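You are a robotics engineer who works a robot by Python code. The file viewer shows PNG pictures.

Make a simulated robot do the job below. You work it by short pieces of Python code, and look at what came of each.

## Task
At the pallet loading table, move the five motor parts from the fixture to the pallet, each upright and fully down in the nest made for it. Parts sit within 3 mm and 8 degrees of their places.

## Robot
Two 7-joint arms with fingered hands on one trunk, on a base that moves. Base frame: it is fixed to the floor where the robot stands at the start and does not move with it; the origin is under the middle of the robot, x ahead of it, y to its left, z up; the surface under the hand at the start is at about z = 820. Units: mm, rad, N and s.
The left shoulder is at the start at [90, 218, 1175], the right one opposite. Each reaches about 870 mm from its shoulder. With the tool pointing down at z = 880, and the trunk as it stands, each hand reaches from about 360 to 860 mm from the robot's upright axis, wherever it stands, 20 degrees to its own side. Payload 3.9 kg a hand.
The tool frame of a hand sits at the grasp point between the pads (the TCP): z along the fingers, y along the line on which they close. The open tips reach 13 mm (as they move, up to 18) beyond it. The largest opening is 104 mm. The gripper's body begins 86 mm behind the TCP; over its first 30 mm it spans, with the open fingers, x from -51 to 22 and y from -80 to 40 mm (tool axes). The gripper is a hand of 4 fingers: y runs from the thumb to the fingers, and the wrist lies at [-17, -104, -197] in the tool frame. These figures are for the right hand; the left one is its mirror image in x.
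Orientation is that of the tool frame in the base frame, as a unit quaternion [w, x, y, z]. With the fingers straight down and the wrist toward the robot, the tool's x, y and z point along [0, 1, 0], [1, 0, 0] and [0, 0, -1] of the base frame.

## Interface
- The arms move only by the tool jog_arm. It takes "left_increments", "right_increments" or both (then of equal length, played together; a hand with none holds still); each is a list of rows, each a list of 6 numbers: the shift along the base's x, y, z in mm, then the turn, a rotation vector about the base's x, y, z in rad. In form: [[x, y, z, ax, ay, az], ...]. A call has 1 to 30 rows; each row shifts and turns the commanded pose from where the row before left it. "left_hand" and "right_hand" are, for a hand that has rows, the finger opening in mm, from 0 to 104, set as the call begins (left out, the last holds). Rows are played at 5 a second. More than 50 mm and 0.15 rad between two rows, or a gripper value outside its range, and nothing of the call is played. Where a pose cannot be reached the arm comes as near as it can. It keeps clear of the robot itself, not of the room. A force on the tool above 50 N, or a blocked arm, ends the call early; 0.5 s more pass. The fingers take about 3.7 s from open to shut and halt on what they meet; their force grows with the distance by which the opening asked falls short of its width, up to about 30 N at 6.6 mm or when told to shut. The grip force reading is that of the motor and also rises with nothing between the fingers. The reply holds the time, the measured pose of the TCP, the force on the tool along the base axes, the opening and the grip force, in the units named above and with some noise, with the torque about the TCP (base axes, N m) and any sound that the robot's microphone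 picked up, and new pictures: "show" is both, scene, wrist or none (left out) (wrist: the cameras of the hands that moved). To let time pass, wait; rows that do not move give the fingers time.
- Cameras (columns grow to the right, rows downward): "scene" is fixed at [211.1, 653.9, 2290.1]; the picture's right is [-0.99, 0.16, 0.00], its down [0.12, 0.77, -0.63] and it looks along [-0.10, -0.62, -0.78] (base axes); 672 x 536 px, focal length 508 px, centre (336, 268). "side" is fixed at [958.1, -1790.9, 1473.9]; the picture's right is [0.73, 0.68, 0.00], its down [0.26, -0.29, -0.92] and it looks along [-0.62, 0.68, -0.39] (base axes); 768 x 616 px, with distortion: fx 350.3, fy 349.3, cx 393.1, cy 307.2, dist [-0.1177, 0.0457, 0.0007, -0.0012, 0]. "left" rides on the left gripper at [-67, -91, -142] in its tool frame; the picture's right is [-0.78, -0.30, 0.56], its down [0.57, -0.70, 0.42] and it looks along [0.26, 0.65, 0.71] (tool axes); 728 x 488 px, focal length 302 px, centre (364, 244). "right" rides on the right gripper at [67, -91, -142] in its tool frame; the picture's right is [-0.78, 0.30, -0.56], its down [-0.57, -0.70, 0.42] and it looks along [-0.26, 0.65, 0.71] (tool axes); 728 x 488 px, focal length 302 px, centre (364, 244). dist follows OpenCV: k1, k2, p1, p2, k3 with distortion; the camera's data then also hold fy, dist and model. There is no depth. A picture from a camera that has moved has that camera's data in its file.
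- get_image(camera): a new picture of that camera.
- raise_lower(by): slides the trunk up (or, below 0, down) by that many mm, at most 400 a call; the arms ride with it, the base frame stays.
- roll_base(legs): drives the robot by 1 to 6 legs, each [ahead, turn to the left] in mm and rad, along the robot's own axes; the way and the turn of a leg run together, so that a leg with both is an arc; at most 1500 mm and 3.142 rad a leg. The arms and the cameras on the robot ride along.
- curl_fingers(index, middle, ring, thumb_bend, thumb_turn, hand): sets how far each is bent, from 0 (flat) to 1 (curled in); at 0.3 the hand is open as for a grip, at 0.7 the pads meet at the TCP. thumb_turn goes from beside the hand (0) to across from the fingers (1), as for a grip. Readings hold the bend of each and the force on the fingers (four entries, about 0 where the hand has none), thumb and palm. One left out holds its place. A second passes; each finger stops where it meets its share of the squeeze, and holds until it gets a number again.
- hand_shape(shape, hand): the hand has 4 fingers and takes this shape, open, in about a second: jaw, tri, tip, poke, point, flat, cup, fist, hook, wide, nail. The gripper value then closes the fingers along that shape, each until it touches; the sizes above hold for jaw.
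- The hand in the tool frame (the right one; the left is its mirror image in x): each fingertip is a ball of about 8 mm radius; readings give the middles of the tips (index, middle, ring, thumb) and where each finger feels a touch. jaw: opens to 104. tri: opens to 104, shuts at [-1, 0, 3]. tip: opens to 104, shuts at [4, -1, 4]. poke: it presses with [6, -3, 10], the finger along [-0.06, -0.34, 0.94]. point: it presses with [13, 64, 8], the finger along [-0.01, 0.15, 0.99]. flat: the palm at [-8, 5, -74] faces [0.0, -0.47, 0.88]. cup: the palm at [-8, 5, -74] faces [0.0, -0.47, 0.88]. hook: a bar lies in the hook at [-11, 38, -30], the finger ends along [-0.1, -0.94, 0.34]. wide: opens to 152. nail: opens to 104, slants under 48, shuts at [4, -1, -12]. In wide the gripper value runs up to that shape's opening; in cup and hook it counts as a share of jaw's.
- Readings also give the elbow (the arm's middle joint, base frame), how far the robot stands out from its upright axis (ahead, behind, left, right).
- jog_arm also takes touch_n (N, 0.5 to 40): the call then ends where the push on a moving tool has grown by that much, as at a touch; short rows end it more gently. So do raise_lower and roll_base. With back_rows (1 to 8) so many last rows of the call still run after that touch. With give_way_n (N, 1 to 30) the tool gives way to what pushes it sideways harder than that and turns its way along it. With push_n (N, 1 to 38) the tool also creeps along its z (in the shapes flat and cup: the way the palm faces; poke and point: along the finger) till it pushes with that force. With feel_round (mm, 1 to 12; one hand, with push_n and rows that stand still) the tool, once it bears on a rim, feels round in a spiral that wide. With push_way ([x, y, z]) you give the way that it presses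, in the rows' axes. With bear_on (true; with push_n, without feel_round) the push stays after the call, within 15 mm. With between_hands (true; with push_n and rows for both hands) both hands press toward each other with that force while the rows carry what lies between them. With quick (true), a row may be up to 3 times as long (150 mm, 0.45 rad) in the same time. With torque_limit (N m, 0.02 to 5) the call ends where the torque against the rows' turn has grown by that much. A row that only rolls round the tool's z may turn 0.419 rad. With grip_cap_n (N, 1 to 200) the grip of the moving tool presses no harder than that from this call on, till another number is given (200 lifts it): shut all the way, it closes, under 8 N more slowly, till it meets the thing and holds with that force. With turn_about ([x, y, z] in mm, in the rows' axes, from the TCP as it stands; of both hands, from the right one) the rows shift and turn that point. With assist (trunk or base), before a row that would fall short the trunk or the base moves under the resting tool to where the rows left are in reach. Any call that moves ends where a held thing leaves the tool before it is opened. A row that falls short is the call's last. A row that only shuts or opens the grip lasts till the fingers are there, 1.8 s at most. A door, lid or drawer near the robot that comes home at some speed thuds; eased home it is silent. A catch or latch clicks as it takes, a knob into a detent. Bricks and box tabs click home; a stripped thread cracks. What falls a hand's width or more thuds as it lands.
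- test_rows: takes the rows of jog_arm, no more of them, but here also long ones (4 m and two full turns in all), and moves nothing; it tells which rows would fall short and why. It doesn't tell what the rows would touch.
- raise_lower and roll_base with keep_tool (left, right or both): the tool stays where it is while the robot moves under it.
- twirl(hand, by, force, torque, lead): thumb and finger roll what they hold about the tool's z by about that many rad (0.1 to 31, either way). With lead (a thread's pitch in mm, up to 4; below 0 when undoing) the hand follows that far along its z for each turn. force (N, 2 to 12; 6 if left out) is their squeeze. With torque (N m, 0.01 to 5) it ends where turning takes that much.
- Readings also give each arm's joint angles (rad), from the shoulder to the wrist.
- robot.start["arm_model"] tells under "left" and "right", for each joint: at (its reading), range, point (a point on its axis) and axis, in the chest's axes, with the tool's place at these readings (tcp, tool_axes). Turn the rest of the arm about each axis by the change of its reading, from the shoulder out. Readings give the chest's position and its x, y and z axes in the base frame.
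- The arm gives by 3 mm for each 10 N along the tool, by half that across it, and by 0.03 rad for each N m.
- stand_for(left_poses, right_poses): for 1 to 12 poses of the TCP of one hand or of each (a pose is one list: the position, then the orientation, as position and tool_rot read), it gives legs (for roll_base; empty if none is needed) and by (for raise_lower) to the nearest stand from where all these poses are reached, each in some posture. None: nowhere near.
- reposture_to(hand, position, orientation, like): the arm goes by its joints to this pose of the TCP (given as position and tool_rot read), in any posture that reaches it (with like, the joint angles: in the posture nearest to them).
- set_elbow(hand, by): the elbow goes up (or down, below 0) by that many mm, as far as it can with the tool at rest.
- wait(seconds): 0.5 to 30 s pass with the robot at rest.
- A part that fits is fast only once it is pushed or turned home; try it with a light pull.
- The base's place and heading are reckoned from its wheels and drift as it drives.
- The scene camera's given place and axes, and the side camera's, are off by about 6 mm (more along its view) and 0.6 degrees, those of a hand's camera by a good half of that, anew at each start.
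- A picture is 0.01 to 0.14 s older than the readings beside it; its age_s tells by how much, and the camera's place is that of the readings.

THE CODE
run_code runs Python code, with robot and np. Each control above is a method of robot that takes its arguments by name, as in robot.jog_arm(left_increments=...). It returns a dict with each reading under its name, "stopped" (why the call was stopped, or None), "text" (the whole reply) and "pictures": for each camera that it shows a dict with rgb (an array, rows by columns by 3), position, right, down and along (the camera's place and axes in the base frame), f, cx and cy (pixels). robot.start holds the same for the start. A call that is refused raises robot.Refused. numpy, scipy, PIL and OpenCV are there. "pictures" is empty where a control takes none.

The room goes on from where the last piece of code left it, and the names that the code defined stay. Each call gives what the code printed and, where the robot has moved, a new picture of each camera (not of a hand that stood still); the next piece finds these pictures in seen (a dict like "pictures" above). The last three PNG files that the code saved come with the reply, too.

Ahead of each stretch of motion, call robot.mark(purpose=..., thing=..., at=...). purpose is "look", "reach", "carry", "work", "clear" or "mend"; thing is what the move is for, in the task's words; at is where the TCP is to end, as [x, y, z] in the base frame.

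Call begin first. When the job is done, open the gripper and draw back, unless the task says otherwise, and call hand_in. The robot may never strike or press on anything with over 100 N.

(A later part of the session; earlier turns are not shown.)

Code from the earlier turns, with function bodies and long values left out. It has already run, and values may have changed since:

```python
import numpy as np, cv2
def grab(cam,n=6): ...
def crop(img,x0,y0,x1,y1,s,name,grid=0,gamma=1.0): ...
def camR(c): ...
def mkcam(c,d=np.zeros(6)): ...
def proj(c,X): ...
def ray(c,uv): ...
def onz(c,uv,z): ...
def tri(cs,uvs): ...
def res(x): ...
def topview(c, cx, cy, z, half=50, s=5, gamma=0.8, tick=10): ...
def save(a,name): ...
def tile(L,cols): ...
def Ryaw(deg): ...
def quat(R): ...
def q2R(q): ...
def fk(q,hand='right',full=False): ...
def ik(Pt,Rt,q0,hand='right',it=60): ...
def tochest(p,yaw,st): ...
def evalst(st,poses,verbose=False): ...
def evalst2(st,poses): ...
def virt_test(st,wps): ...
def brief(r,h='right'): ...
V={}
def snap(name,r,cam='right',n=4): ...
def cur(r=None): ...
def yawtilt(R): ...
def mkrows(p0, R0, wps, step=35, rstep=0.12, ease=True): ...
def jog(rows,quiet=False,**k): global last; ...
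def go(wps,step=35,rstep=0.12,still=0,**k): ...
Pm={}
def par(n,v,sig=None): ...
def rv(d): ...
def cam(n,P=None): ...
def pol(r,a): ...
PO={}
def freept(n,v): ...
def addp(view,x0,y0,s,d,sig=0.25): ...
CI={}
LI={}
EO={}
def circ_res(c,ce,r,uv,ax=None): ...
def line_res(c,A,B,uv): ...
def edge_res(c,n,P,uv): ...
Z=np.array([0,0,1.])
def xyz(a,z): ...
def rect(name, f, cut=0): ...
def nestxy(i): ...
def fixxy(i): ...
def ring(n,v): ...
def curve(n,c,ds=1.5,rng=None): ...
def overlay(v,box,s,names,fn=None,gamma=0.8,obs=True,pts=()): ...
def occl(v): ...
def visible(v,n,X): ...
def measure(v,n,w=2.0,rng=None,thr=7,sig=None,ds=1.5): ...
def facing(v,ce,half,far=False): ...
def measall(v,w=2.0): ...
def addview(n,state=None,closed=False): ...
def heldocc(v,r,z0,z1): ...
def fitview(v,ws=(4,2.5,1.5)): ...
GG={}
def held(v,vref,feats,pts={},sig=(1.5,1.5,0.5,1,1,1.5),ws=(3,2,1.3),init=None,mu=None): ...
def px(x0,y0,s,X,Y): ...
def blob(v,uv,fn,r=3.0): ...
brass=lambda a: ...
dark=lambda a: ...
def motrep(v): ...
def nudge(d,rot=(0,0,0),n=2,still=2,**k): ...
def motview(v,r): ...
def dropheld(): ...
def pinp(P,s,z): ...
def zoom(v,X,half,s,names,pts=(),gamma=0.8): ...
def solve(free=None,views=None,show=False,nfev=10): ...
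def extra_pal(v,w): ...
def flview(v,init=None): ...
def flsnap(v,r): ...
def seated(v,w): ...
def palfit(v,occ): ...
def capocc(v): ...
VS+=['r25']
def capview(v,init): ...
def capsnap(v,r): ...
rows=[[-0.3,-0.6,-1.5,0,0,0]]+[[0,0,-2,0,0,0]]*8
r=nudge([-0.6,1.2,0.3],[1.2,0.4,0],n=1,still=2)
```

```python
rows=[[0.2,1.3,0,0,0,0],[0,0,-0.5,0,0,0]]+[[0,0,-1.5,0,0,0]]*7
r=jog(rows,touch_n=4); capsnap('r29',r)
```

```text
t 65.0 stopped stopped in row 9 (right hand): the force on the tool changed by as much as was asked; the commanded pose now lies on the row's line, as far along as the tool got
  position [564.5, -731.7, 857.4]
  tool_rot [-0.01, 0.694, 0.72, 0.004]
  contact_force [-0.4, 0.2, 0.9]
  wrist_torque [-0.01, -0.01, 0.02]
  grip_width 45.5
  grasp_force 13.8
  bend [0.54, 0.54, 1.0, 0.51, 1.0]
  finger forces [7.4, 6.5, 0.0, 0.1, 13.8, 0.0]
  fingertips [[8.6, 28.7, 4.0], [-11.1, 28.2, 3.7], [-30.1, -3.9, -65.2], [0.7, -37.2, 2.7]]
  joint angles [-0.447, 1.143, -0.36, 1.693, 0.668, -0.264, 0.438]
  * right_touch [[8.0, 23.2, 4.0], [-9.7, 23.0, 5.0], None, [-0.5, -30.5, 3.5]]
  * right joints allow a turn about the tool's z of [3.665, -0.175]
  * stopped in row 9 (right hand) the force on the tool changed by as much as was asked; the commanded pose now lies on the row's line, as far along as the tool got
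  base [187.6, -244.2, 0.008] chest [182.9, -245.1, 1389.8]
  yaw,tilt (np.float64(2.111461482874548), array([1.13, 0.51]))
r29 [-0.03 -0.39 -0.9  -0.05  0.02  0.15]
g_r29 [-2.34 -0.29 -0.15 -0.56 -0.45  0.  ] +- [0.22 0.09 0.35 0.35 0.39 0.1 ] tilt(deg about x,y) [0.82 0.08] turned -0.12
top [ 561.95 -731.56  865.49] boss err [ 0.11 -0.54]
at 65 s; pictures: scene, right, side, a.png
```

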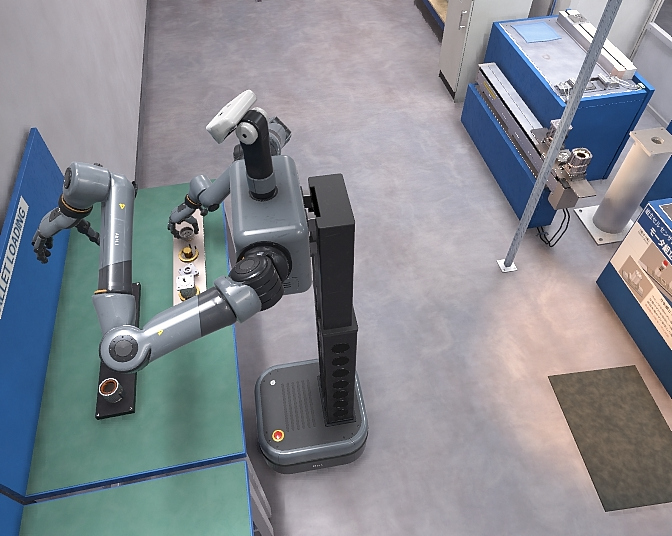

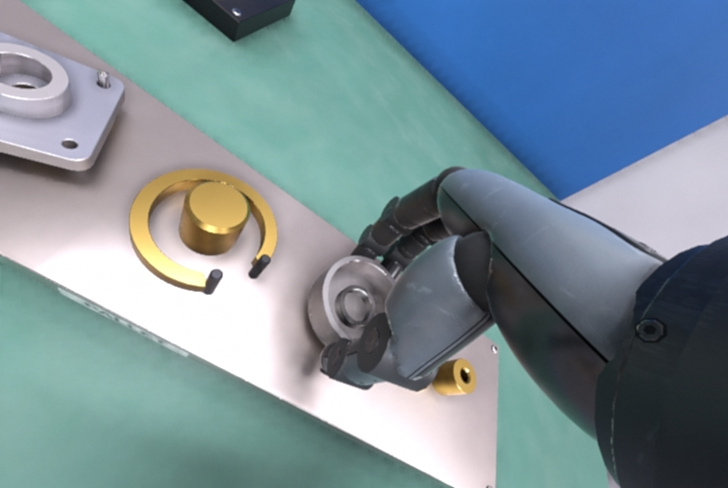

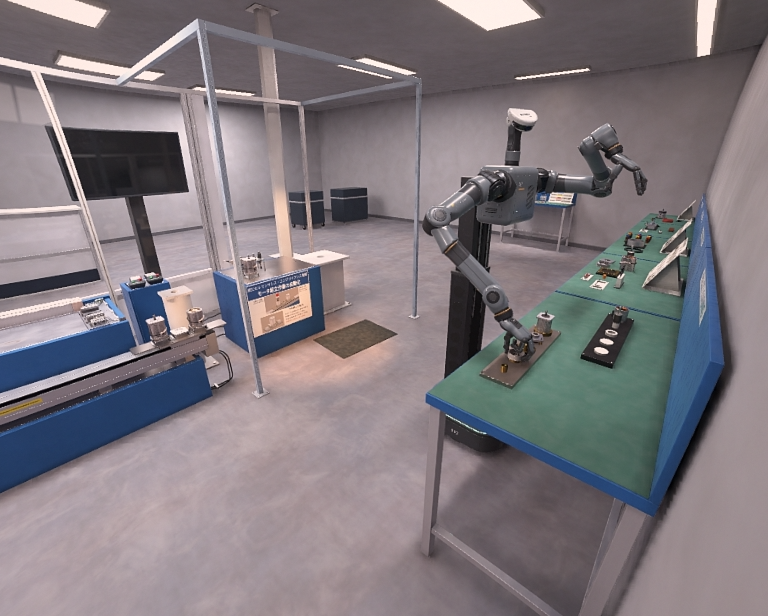

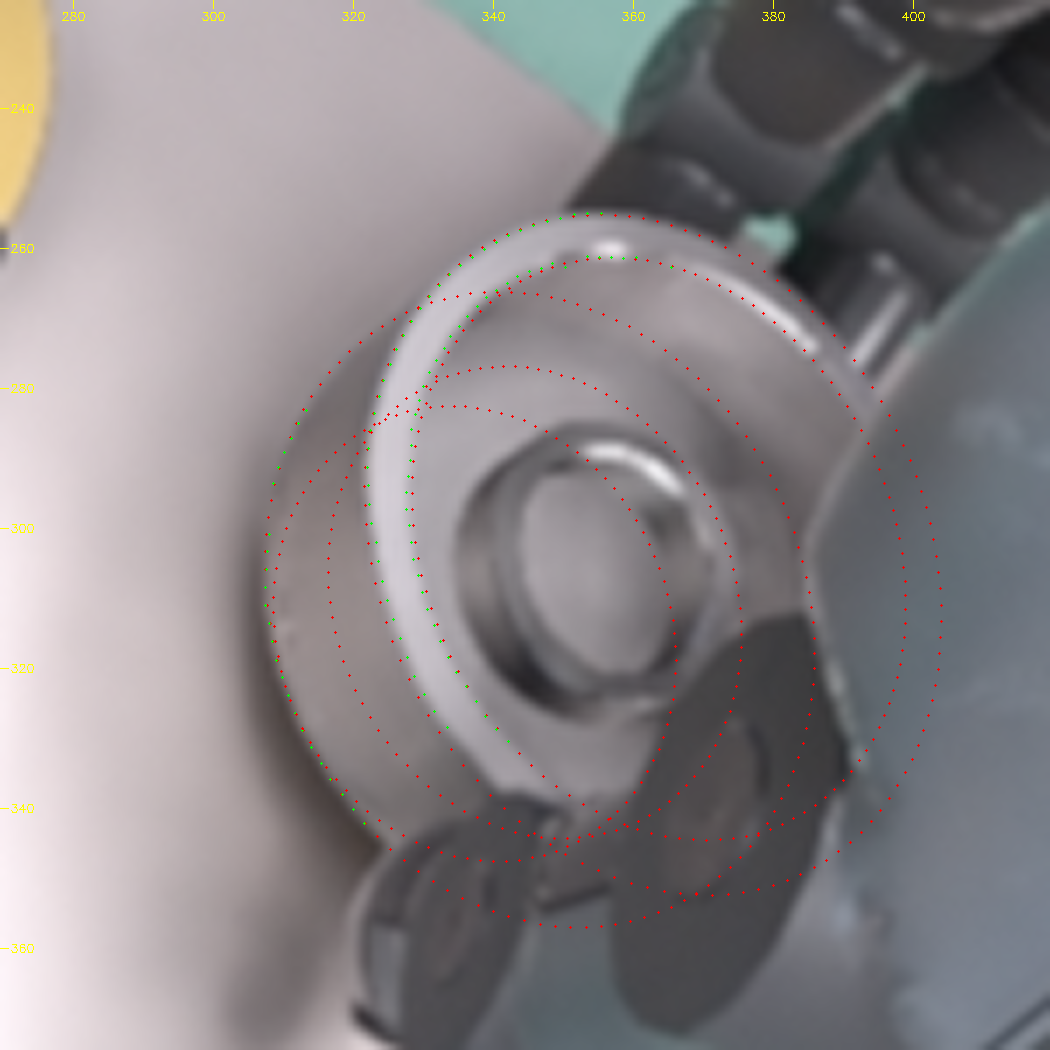

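```python
robot.mark(purpose='clear',thing='end cap',at=[565,-731,892])
r=jog([[0]*6],right_hand=72,quiet=True); print(r['right_grip_width'],r['right_finger forces'],cur()[0])
ST={'M':'in','H':'in','C':'in'}
snap('r30',r,'right',3); addview('r30',ST,True)
if r['right_grip_width']>64:
    robot.mark(purpose='reach',thing='rotor',at=[774,-199,891])
    p=cur()[0]
    r=go([((p[0],p[1],885),2),((p[0]+20,p[1]+8,897),2),((660,-660,910),3),((715,-490,925),5),((770,-260,932),8),((773.8,-198.7,922),8)],step=40,still=1)
    snap('r31',r,'right',4); addview('r31',ST,True)
    overlay('r31',(250,215,430,405),6,['Ro'],'a.png',pts=['Rtip'])
    overlay('r31',(110,120,310,320),6,['So','Si'],'b.png',pts=['St1','St2'])
```

```text
72.5 [0.0, 0.1, 0.0, 0.1, 0.1, 0.0] [ 564.1 -730.3  857.4]
t 70.4 stopped None
  position [774.3, -199.0, 922.9]
  tool_rot [-0.001, 0.658, 0.753, -0.001]
  contact_force [-0.3, -0.3, -0.1]
  wrist_torque [0.05, -0.01, 0.04]
  grip_width 72.3
  grasp_force 0.1
  bend [0.42, 0.42, 0.95, 0.42, 0.99]
  finger forces [0.0, 0.0, 0.0, 0.0, 0.1, 0.0]
  fingertips [[10.7, 43.9, 4.8], [-11.0, 44.3, 3.2], [-30.8, -6.9, -53.6], [-0.5, -44.0, 2.5]]
  joint angles [0.567, 0.18, -0.99, 1.283, 0.024, -1.061, 1.042]
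  * right joints allow a turn about the tool's z of [0.873, -1.745]
  base [187.5, -244.2, 0.008] chest [183.8, -244.7, 1390.2]
  yaw,tilt (np.float64(7.703625123679564), array([-0.01,  0.16]))
at 70 s; pictures: scene, right, side, a.png, b.png
```

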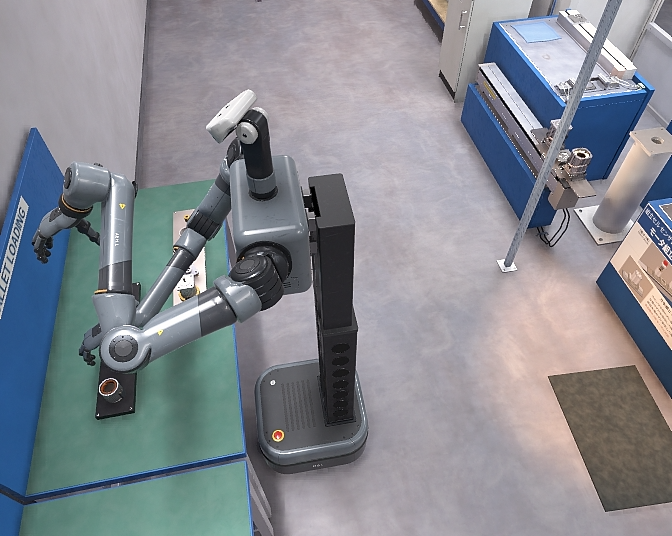

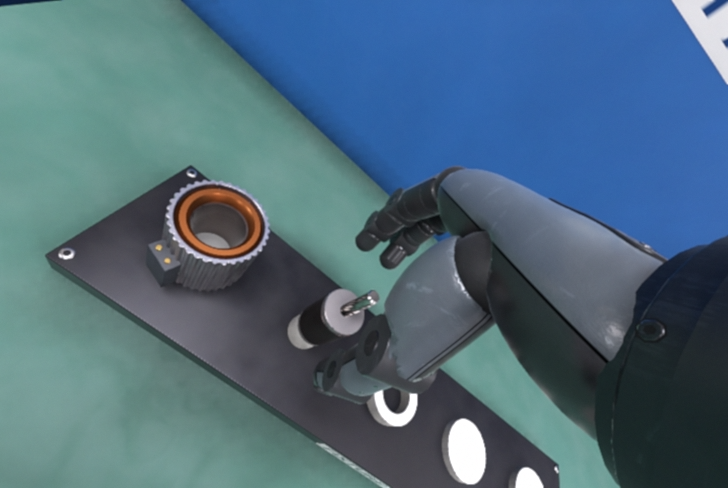

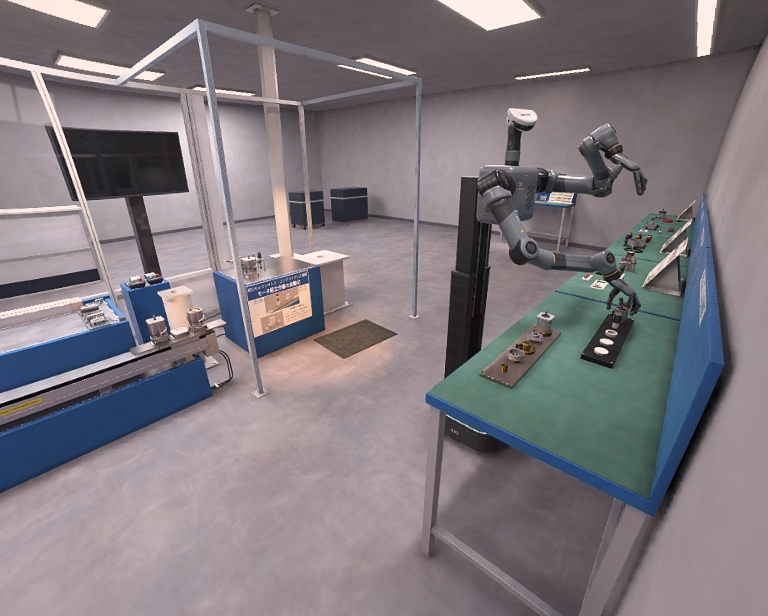

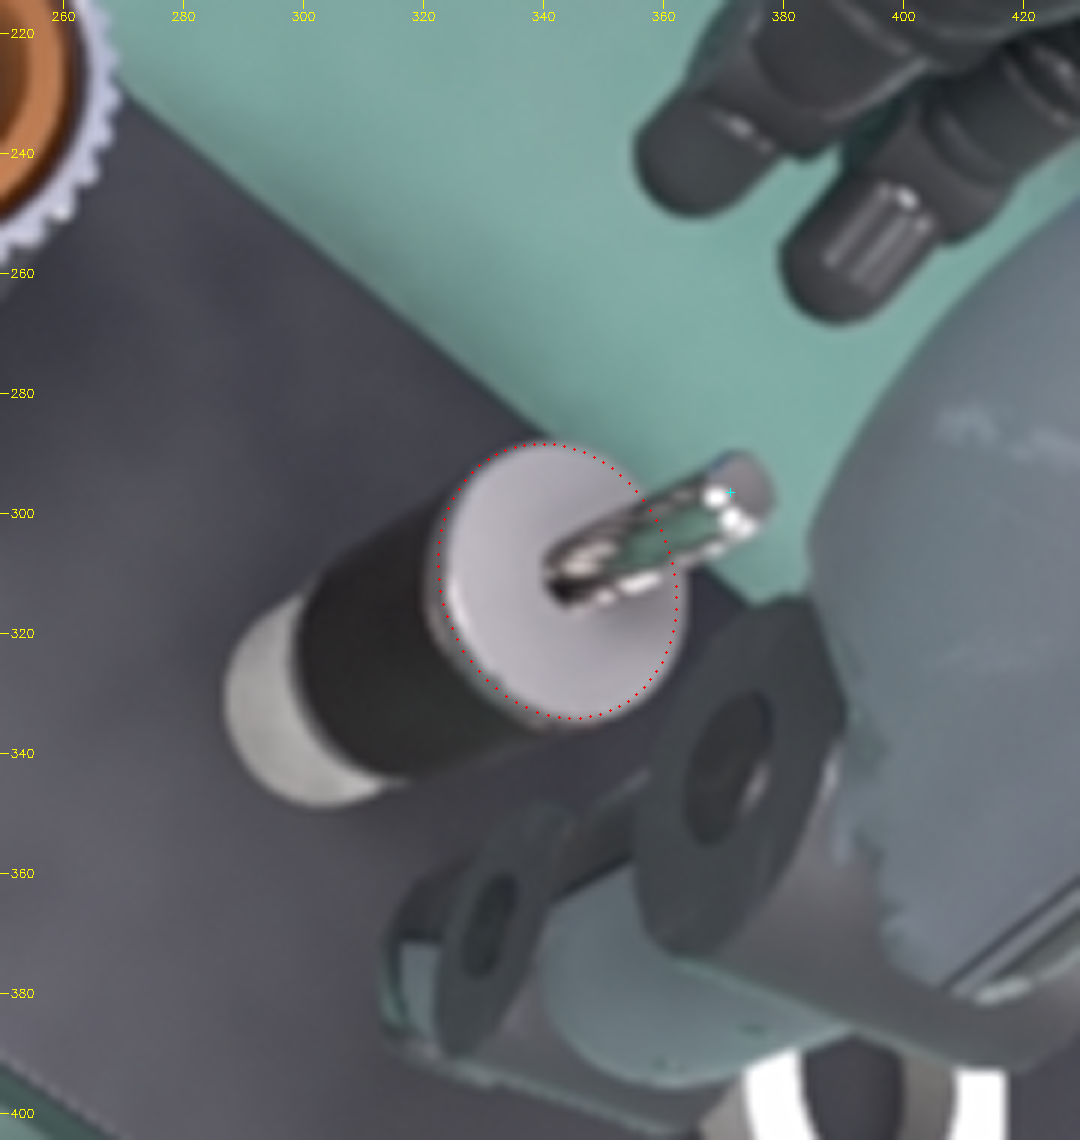

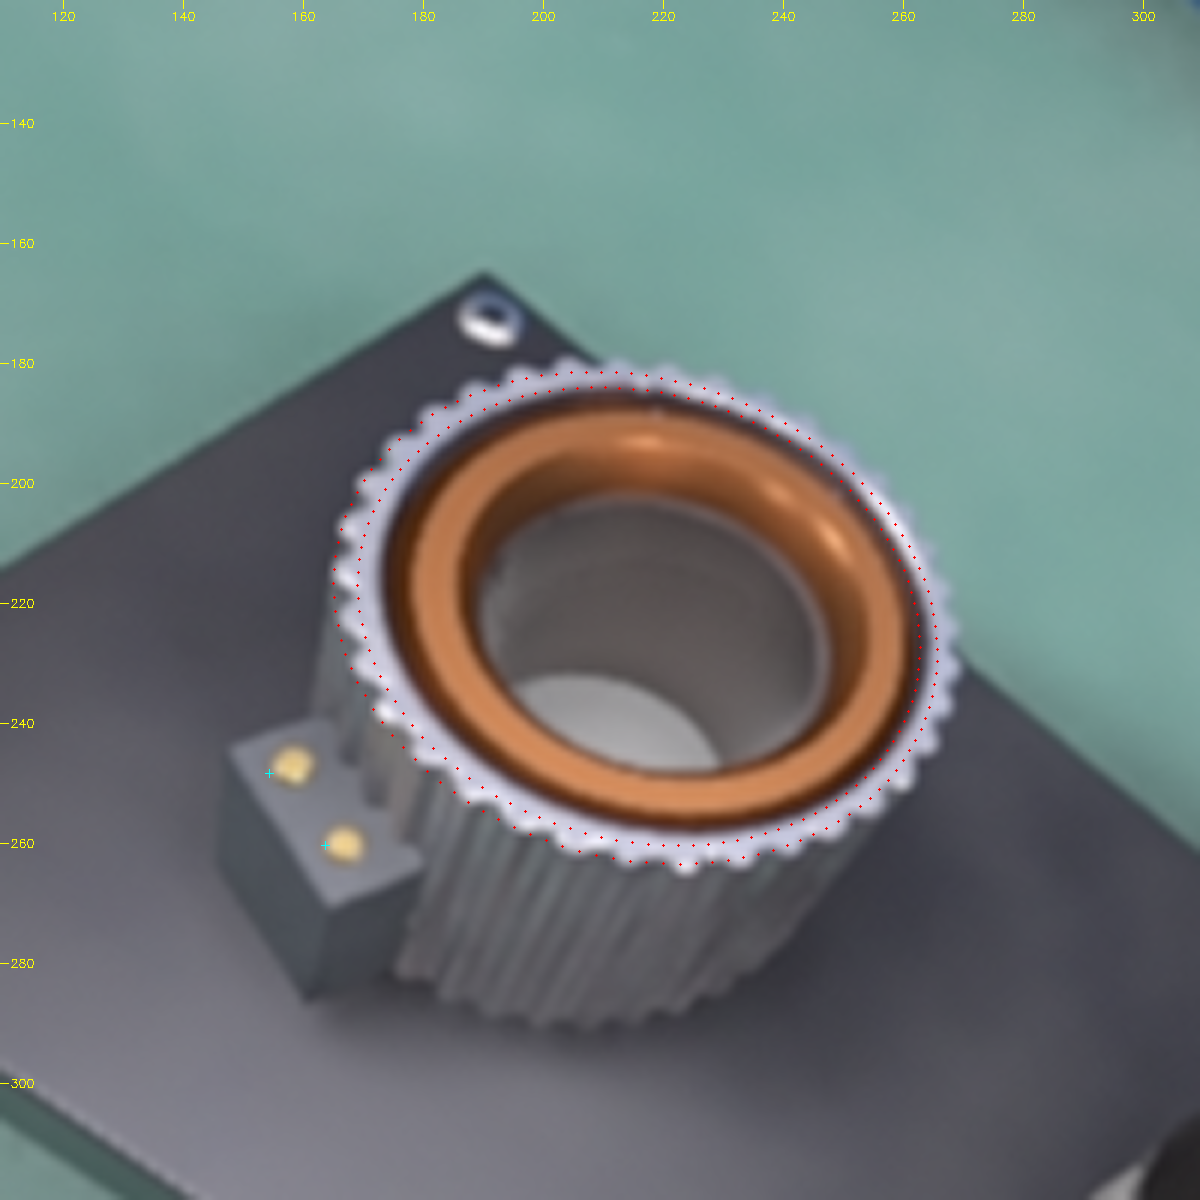

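```python
dropheld()
for v in['r27','r28','r29']:
    for k in[k for k in EO if k[0]==v]: del EO[k]
par('Cs',np.r_[Pm['NC'][:2],865.5],3); CI['Csi']=lambda P:(P['Cs'],P['C'][3]); CI['Cso']=lambda P:(P['Cs'],P['C'][4]); CI['Csb']=lambda P:(P['Cs']+Z*P['Cb'][0],P['Cb'][1])
COCC=[(561.8,-731,846,866,30,'Cs')]
_seated=seated
def seated(v,w):
    _seated(v,w)
    if V[v]['state'].get('C')=='in':
        for n in['Csi','Cso']: measure(v,n,w)
        measure(v,'Csb',w,rng=facing(v,Pm['Cs'],60))
palfit('r30',COCC)
addp('r31',110,120,6,dict(F2=(491,318)))
for n,uv in dict(St1=px(110,120,6,293,766),St2=px(110,120,6,344,845)).items(): PO[('r31',n)]=(blob('r31',uv,brass,4),0.2)
PO[('r31','F1')]=(np.array([66.5,253.3]),0.8); PO[('r31','F4')]=(np.array([556.5,468]),0.8)
addp('r31',250,215,6,dict(Rtip=(744,490)),0.4)
solve(['v_r31','St1','St2'],['r31','r0','l0'])
Pm['S'][3]=24.3; Pm['S'][2]+=0.7
par('Rb',[-40,15],[3,0.3]); CI['Rb']=lambda P:(P['R'][:3]+Z*P['Rb'][0],P['Rb'][1])
def sil(name,f):
    for k,s in enumerate((-1,1)):
        def L(P,c,s=s):
            ce,z0,z1,r=f(P); d=c['p'][:2]-ce[:2]; a=np.degrees(np.arctan2(d[1],d[0])+s*np.arccos(min(r/np.linalg.norm(d),1)))
            return ce+pol(r,a)+Z*z0,ce+pol(r,a)+Z*z1
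        LI[name+str(k)]=L
sil('Rl',lambda P:(P['R'][:3],-36,-6,P['Rb'][1]))
VS+=['r26','r30','r31']
FV=[v for v in VS if 'S' not in V[v].get('state',{})]
for w in(3,2,1.3):
    measall('r31',w)
    for v in FV:
        measure(v,'Si',min(w,1.5) if v not in('r31','r22','r23') else w); EO.pop((v,'So'),None) if v in('r31','r22','r23') else None
    for v in['r22','r23','r31','r12','r13']:
        measure(v,'Rb',w,rng=facing(v,Pm['R'][:3],55)); measure(v,'Rl0',w,thr=4); measure(v,'Rl1',w,thr=4); measure(v,'Ro',w,rng=facing(v,Pm['R'][:3],110,True))
    solve()
solve(show=['R','Rb','Rtip','S','St1','St2','Cs','NC','NR','NS','skA','skB','v_r31','he_right','Hs','Pp'],nfev=2)
overlay('r31',(140,160,400,370),5,['Si','Ro','Rb','Rl0','Rl1'],'a.png',pts=['Rtip','St1','St2'])
p0,R0=cur()
for ya in(0,8,20):
    print(ya,robot.test_rows(right_increments=mkrows(p0,R0,[((774,-199,930),Ryaw(8)),((700,-520,930),Ryaw(8)),((640,-800,930),Ryaw(ya)),((567,-823,915),Ryaw(ya)),((567,-823,880),Ryaw(ya))],step=45))['text'].split('\nright fingertips')[0])
```

```text
r30 [-0.13 -0.41 -0.05 -0.15  0.17  0.08]
R [ 772.74 -199.23  904.1     4.     14.63] +- [0.27 0.26 0.96 9.53 0.03]
Rb [-40.44  14.76] +- [0.08 0.02]
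Rtip [ 772.6  -199.04  935.77] +- [0.38 0.32 1.01]
S [ 769.72 -107.08  897.39   24.83   27.24] +- [0.31 0.32 0.97 0.04 0.08]
St1 [740.18 -93.71 881.39] +- [0.4  0.37 1.14]
St2 [ 737.45 -102.13  881.48] +- [0.4  0.36 1.16]
Cs [ 561.66 -730.95  865.59] +- [0.45 0.32 1.11]
NC [ 561.83 -730.54  845.83   13.57   21.  ] +- [0.29 0.3  0.96 0.06 0.05]
NR [ 564.98 -822.54  855.98    4.07   10.89] +- [0.33 0.35 0.96 0.05 0.04]
NS [ 558.83 -638.4   844.09   28.42   35.88] +- [0.26 0.26 0.96 0.03 0.03]
skA [ 551.81 -672.03  857.54] +- [0.37 0.33 1.1 ]
skB [ 530.95 -658.38  857.58] +- [0.33 0.31 1.1 ]
v_r31 [-0.66  0.27 -0.41  0.05 -0.01 -0.07] +- [0.26 0.27 0.25 0.05 0.05 0.03]
he_right [ 0.67 -0.24 -2.48 -0.43 -0.02 -0.39] +- [0.57 0.46 0.71 0.03 0.03 0.03]
Hs [ 554.95 -546.3   854.69   26.67] +- [0.24 0.24 0.97 0.07]
Pp [834.81  57.61 244.36] +- [0.96 0.04 0.16]
0 every row is in reach
8 every row is in reach
20 every row is in reach
at 70 s; pictures: scene, side, a.png
```

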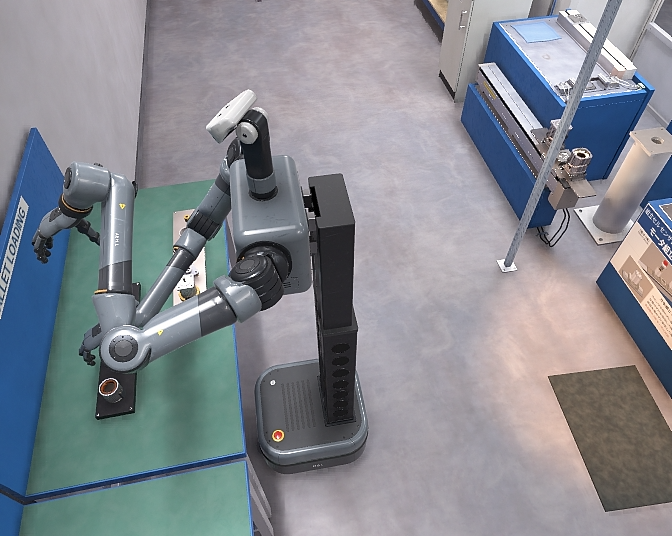

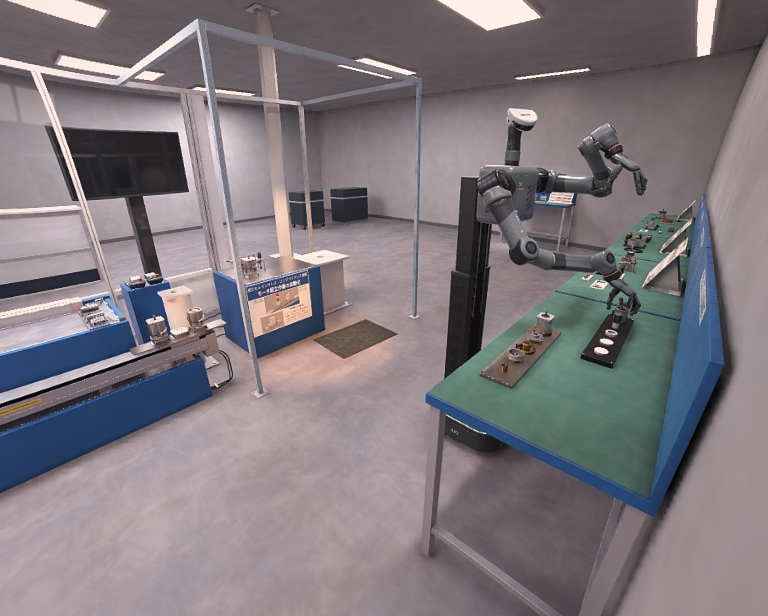

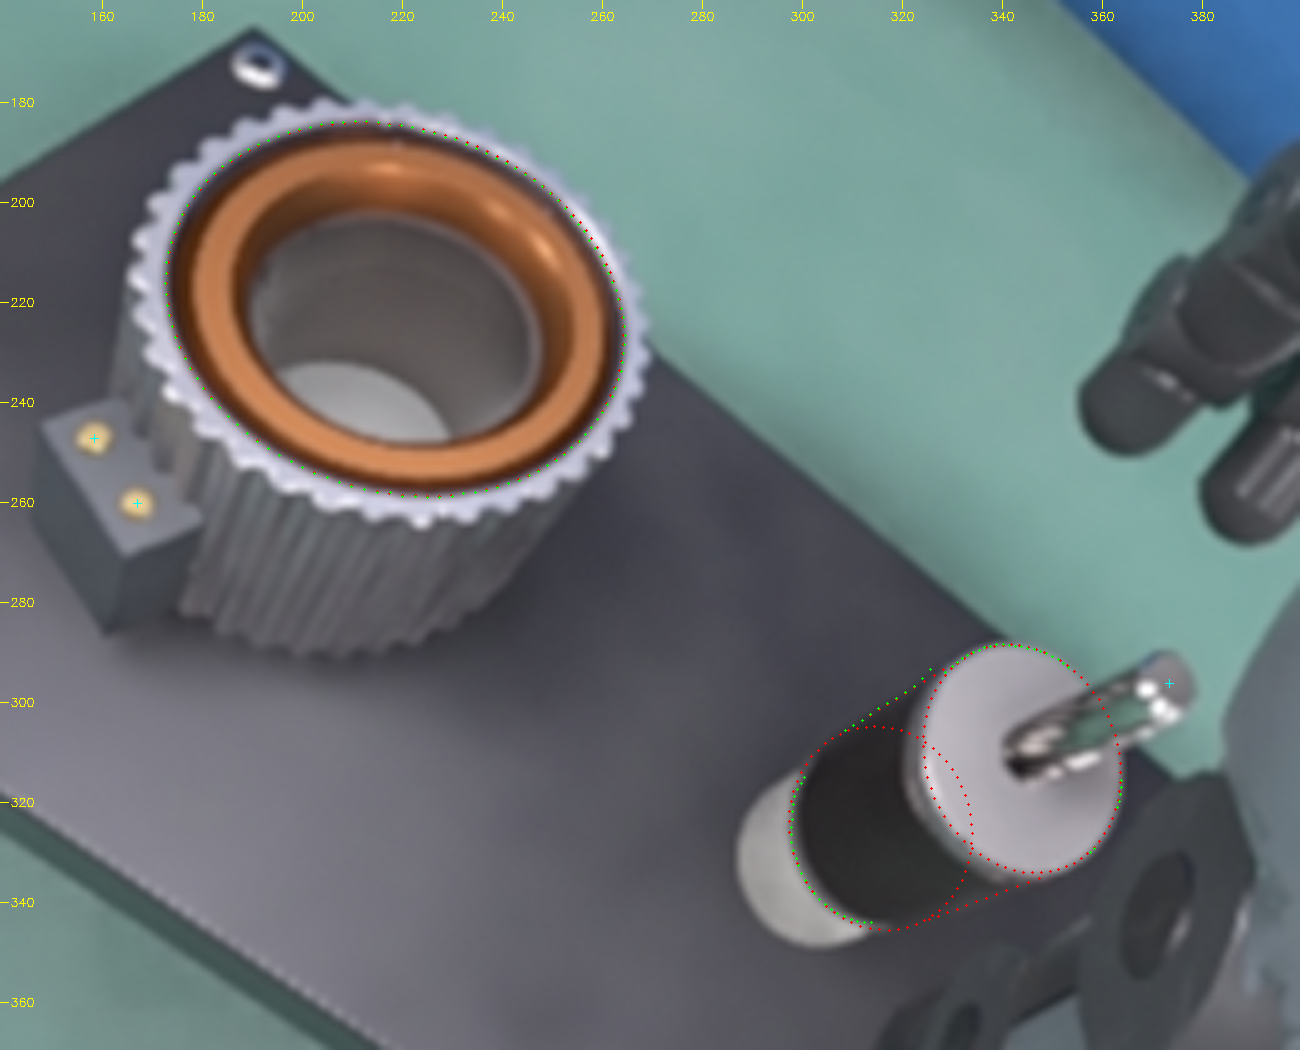

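```python
r=go([((775.2,-199.0,892),8)],step=14,right_hand=44,quiet=True)
print(cur()[0],yawtilt(cur()[1]),r['right_fingertips'],r['right_finger forces'])
snap('r32',r,'right',3); addview('r32',ST,True)
r=jog([[0]*6]*4,right_hand=0,grip_cap_n=14)
snap('r33',r,'right',3); addview('r33',dict(ST,R='held'),True)
save(tile([overlay(v,(290,235,420,375),5,['Ro','Rb','Rl0','Rl1'],pts=['Rtip'],gamma=0.6) for v in['r32','r33']],2),'a.png')
```

```text
[ 775.1 -197.3  890.6] (np.float64(8.113459534469133), array([-0.16, -0.01])) [[8.3, 28.3, 3.7], [-10.8, 28.1, 2.8], [-29.3, -6.6, -54.9], [-0.5, -26.3, 3.4]] [0.0, 0.0, 0.0, 0.1, 0.0, 0.1]
t 73.9 stopped None
  position [776.7, -198.2, 891.2]
  tool_rot [0.001, 0.655, 0.755, -0.001]
  contact_force [-0.2, -0.6, 0.4]
  wrist_torque [0.01, 0.0, 0.02]
  grip_width 20.6
  grasp_force 10.1
  bend [0.64, 0.66, 1.0, 0.6, 1.0]
  finger forces [5.5, 4.3, 0.0, 0.0, 9.5, 0.0]
  fingertips [[7.5, 14.7, 3.4], [-11.1, 14.0, 3.3], [-29.7, -7.5, -61.5], [-0.9, -23.8, 2.3]]
  joint angles [0.564, 0.147, -1.011, 1.166, -0.007, -0.965, 1.068]
  * left_mean force [-0.14, 0.03, -0.06]
  * right_mean force [-0.08, -0.16, 0.12]
  * right_touch [[5.3, 10.5, 4.6], [-7.9, 8.7, 2.4], None, [-0.3, -17.3, 2.5]]
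  * right joints allow a turn about the tool's z of [0.698, -1.571]
  base [187.5, -244.2, 0.008] chest [184.1, -244.5, 1390.2]
  yaw,tilt (np.float64(8.113459534469133), array([-0.16, -0.01]))
at 74 s; pictures: scene, right, side, a.png
```

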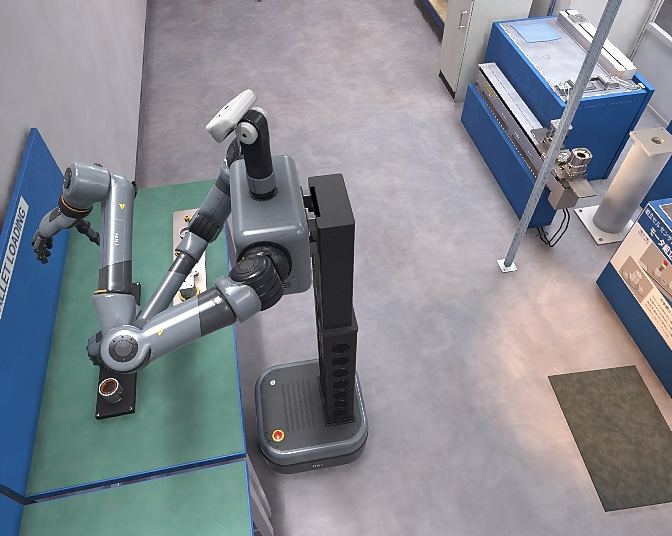

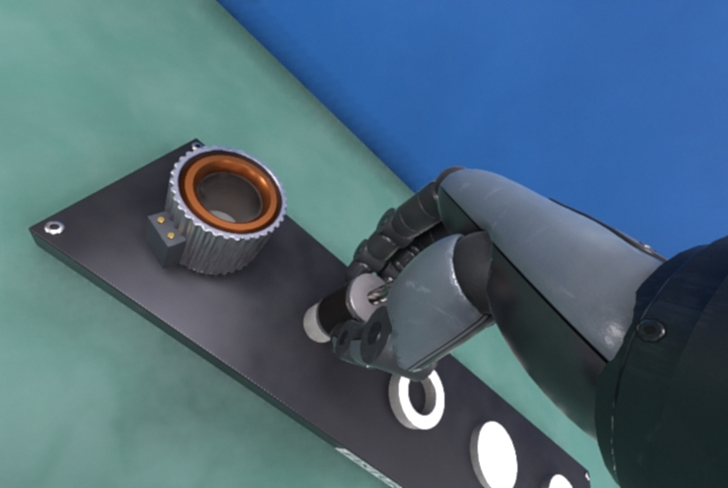

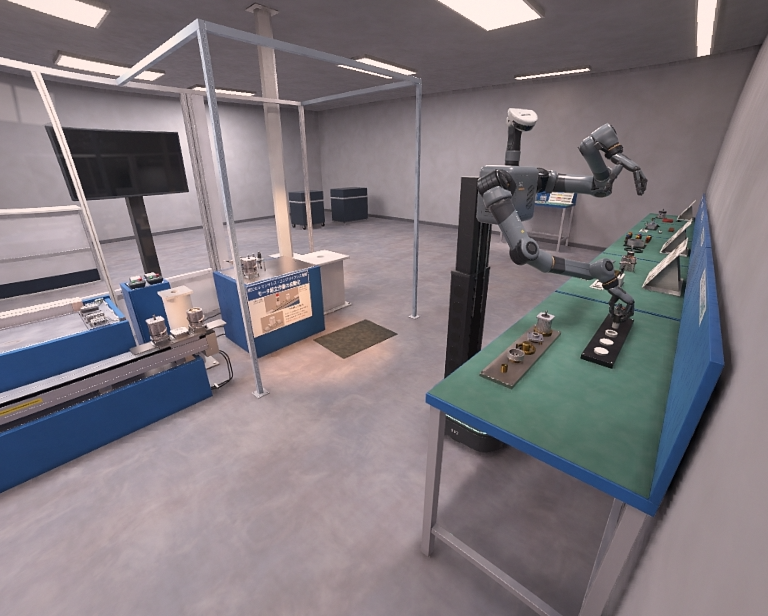

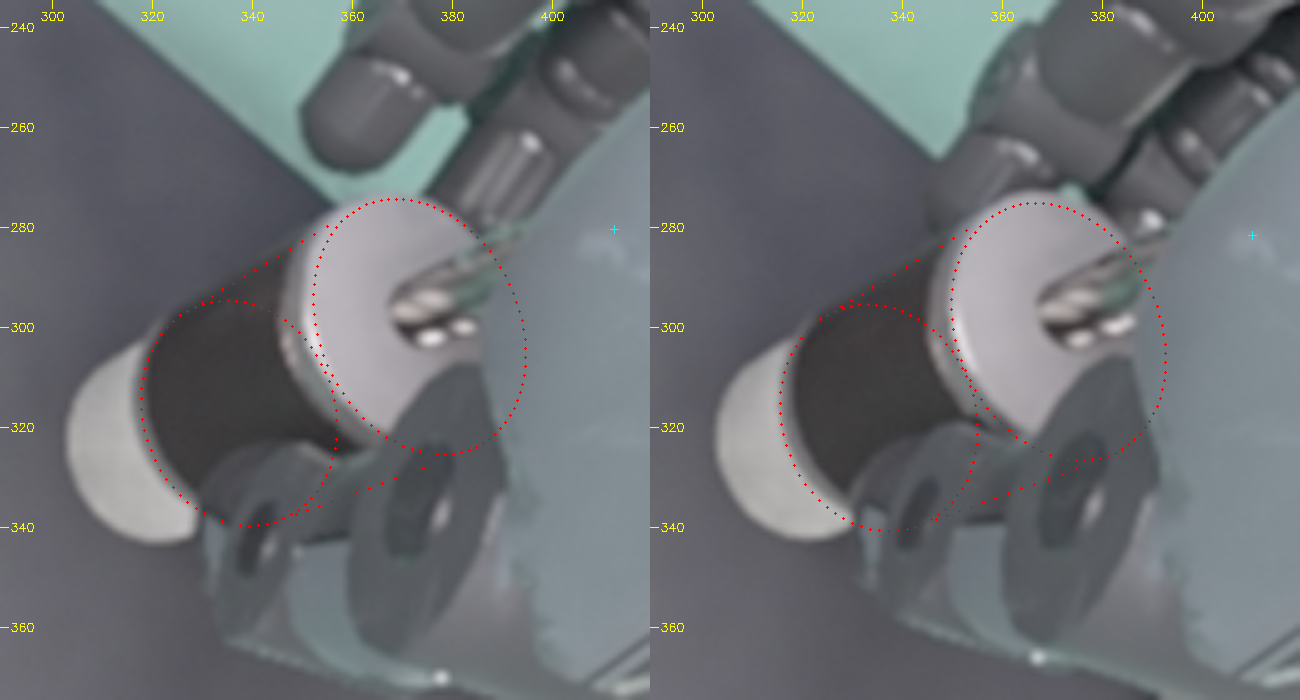

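```python
robot.mark(purpose='carry',thing='rotor',at=[568,-822,885])
p,R0=cur()
rows=[[0]*6]+[[0,0,d,0,0,0] for d in(4,7,9,11)]
rows+=mkrows(p+[0,0,31],R0,[((p[0]-6,p[1]-25,932),Ryaw(8)),((705,-520,934),Ryaw(8)),((640,-780,934),Ryaw(8)),((605,-816,931),Ryaw(8)),((567.4,-821.8,922),Ryaw(8))],step=36)+[[0]*6]*2
print(len(rows)); r=jog(rows)
snap('r34',r,'right',4); addview('r34',dict(ST,R='held'),True)
overlay('r34',(270,235,420,385),7,['NRo','NRi','NRob'],'a.png');
```

```text
28
t 80.0 stopped None
  position [566.9, -821.9, 921.3]
  tool_rot [0.001, 0.655, 0.755, 0.0]
  contact_force [-0.3, 0.9, -2.0]
  wrist_torque [0.01, 0.03, -0.02]
  grip_width 18.1
  grasp_force 14.0
  bend [0.64, 0.66, 1.0, 0.6, 1.0]
  finger forces [7.6, 5.8, 0.0, 0.0, 12.4, 0.0]
  fingertips [[7.5, 14.7, 3.4], [-10.9, 13.1, 3.8], [-29.5, -4.2, -63.9], [-0.9, -23.8, 2.3]]
  joint angles [-0.281, 1.592, -0.499, 1.592, 2.251, -0.208, -0.815]
  * left_mean force [-0.05, 0.13, -0.27]
  * right_mean force [0.1, -0.07, -2.17]
  * right_touch [[6.2, 9.8, 4.3], [-7.9, 8.5, 3.3], None, [-0.2, -17.7, 2.8]]
  * right joints allow a turn about the tool's z of [0.0, -2.618]
  base [187.6, -244.2, 0.008] chest [183.9, -246.1, 1391.8]
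  yaw,tilt (np.float64(8.113532498796028), array([-0.08, -0.09]))
at 80 s; pictures: scene, right, side, a.png
```

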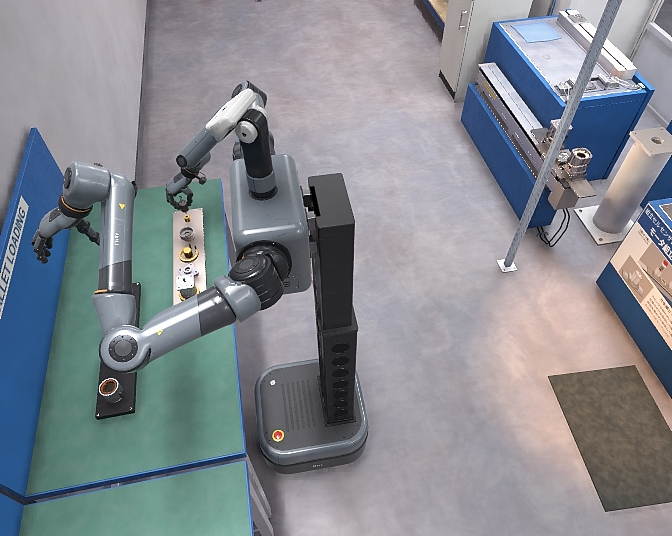

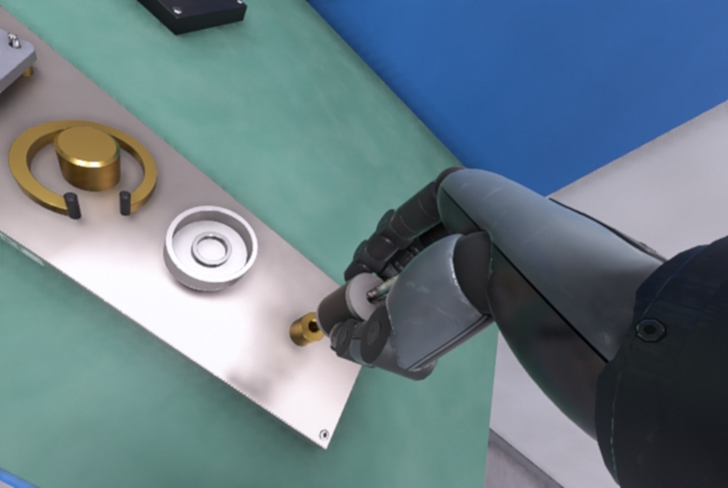

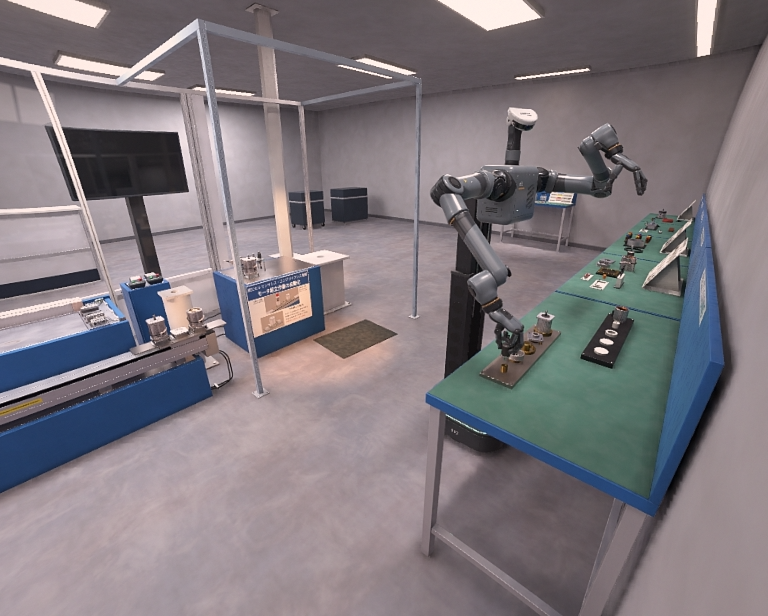

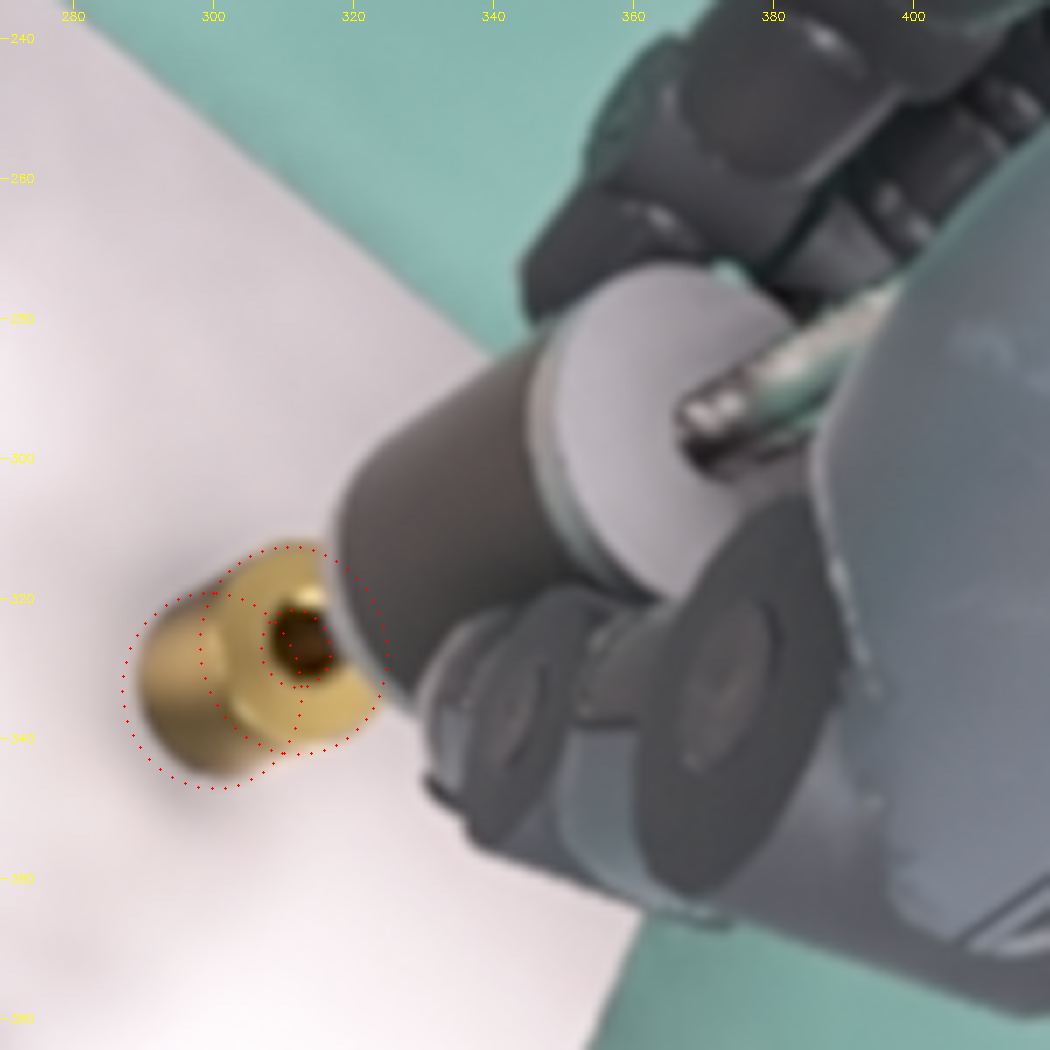

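```python
HANDR=np.array([(728,488),(600,488),(590,430),(495,335),(440,370),(420,384),(375,372),(332,358),(326,336),(334,321),(350,316),(362,317),(372,305),(382,298),(387,284),(392,270),(372,266),(358,269),(346,281),(339,272),(354,232),(385,205),(440,160),(500,165),(660,245),(728,225)])
for v in['r32','r33','r34']: V[v]['hand']=HANDR
par('Rt',-4.5,2); CI['Rt']=lambda P:(P['R'][:3]+Z*P['Rt'][0],P['Rb'][1])
par('Rd',-38.5,2); CI['Rd']=lambda P:(P['R'][:3]+Z*P['Rd'][0],P['Rb'][1])
for v in['r32','r33']:
    V[v]['skip']=['So']
    for n in['St1','St2']: PO[(v,n)]=(blob(v,proj(cam(v),Pm[n])[0],brass,4.5),0.2)
    solve(['v_'+v],[v]); fitview(v)
def rotocc(v):
    q=V[v]['tp']+V[v]['tR']@[-0.5,-2.7,0]; return COCC+[(q[0],q[1],q[2]-29,q[2]+13,17,'g')]
palfit('r34',rotocc('r34')); VS+=['r32','r34']
for k in[k for k in EO if k[1]=='Rb' or k[0]=='r33']: del EO[k]
for w in(2,1.3):
    for v in['r22','r23','r31','r32']:
        for n in['Rt','Rd']: measure(v,n,w,rng=facing(v,Pm['R'][:3],60))
        measure(v,'Rl0',w,thr=4); measure(v,'Ro',w,rng=facing(v,Pm['R'][:3],115,True))
    solve()
solve(show=['R','Rt','Rd','Rb','NR','Cs','NC','v_r32','v_r34'],nfev=2)
RF={'Rt':[(85,215)],'Rd':[(85,215)],'Ro':[(-40,80)],'Rl0':None}
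def rotview(v,init=None):
    nm=held(v,'r32',RF,sig=(1.5,1.5,0.3,2,2,0.1),init=init,ws=(2.5,1.5,1.2)); G=GG[v][0]
    b=G(Pm,Pm['R'][:3]-Z*57); print('top',G(Pm,Pm['R'][:3]),'tip err',b[:2]-Pm['NR'][:2])
    return overlay(v,(280,255,400,360),7,nm+['NRo','NRi','NRob'])
save(tile([overlay('r32',(280,255,400,360),7,list(RF)),rotview('r34')],2),'a.png')
snap('sd34',r,'side',2); crop(V['sd34']['rgb'],485,325,535,380,14,'b.png',10);
```

```text
r32 [ 0.91  0.71 -0.29  0.04  0.05 -0.05]
r33 [-0.3   1.47 -0.33 -0.03  0.04 -0.01]
r34 [-0.86  0.73 -1.48  0.08 -0.05  0.13]
R [ 772.79 -199.03  904.2     4.     14.65] +- [0.25 0.24 0.96 9.53 0.03]
Rt [-4.66] +- [0.09]
Rd [-37.46] +- [0.11]
Rb [-40.    14.76] +- [2.99 0.02]
NR [ 565.33 -822.8   856.01    4.19   10.87] +- [0.3  0.32 0.96 0.04 0.04]
Cs [ 562.33 -731.31  865.1 ] +- [0.28 0.28 0.97]
NC [ 562.08 -730.81  845.8    13.57   21.02] +- [0.27 0.28 0.96 0.06 0.05]
v_r32 [ 0.31  0.3   0.13  0.03  0.1  -0.04] +- [0.23 0.23 0.21 0.04 0.05 0.03]
v_r34 [-0.48  0.64 -1.14  0.07 -0.08  0.12] +- [0.26 0.26 0.21 0.05 0.05 0.03]
g_r34 [-0.14  0.61  0.   -1.17  1.72 -0.  ] +- [0.16 0.07 0.25 0.15 0.2  0.1 ] tilt(deg about x,y) [-0.91  1.72] turned -0.06
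top [ 563.12 -821.51  934.58] tip err [-3.92  0.38]
at 80 s; pictures: a.png, b.png
```

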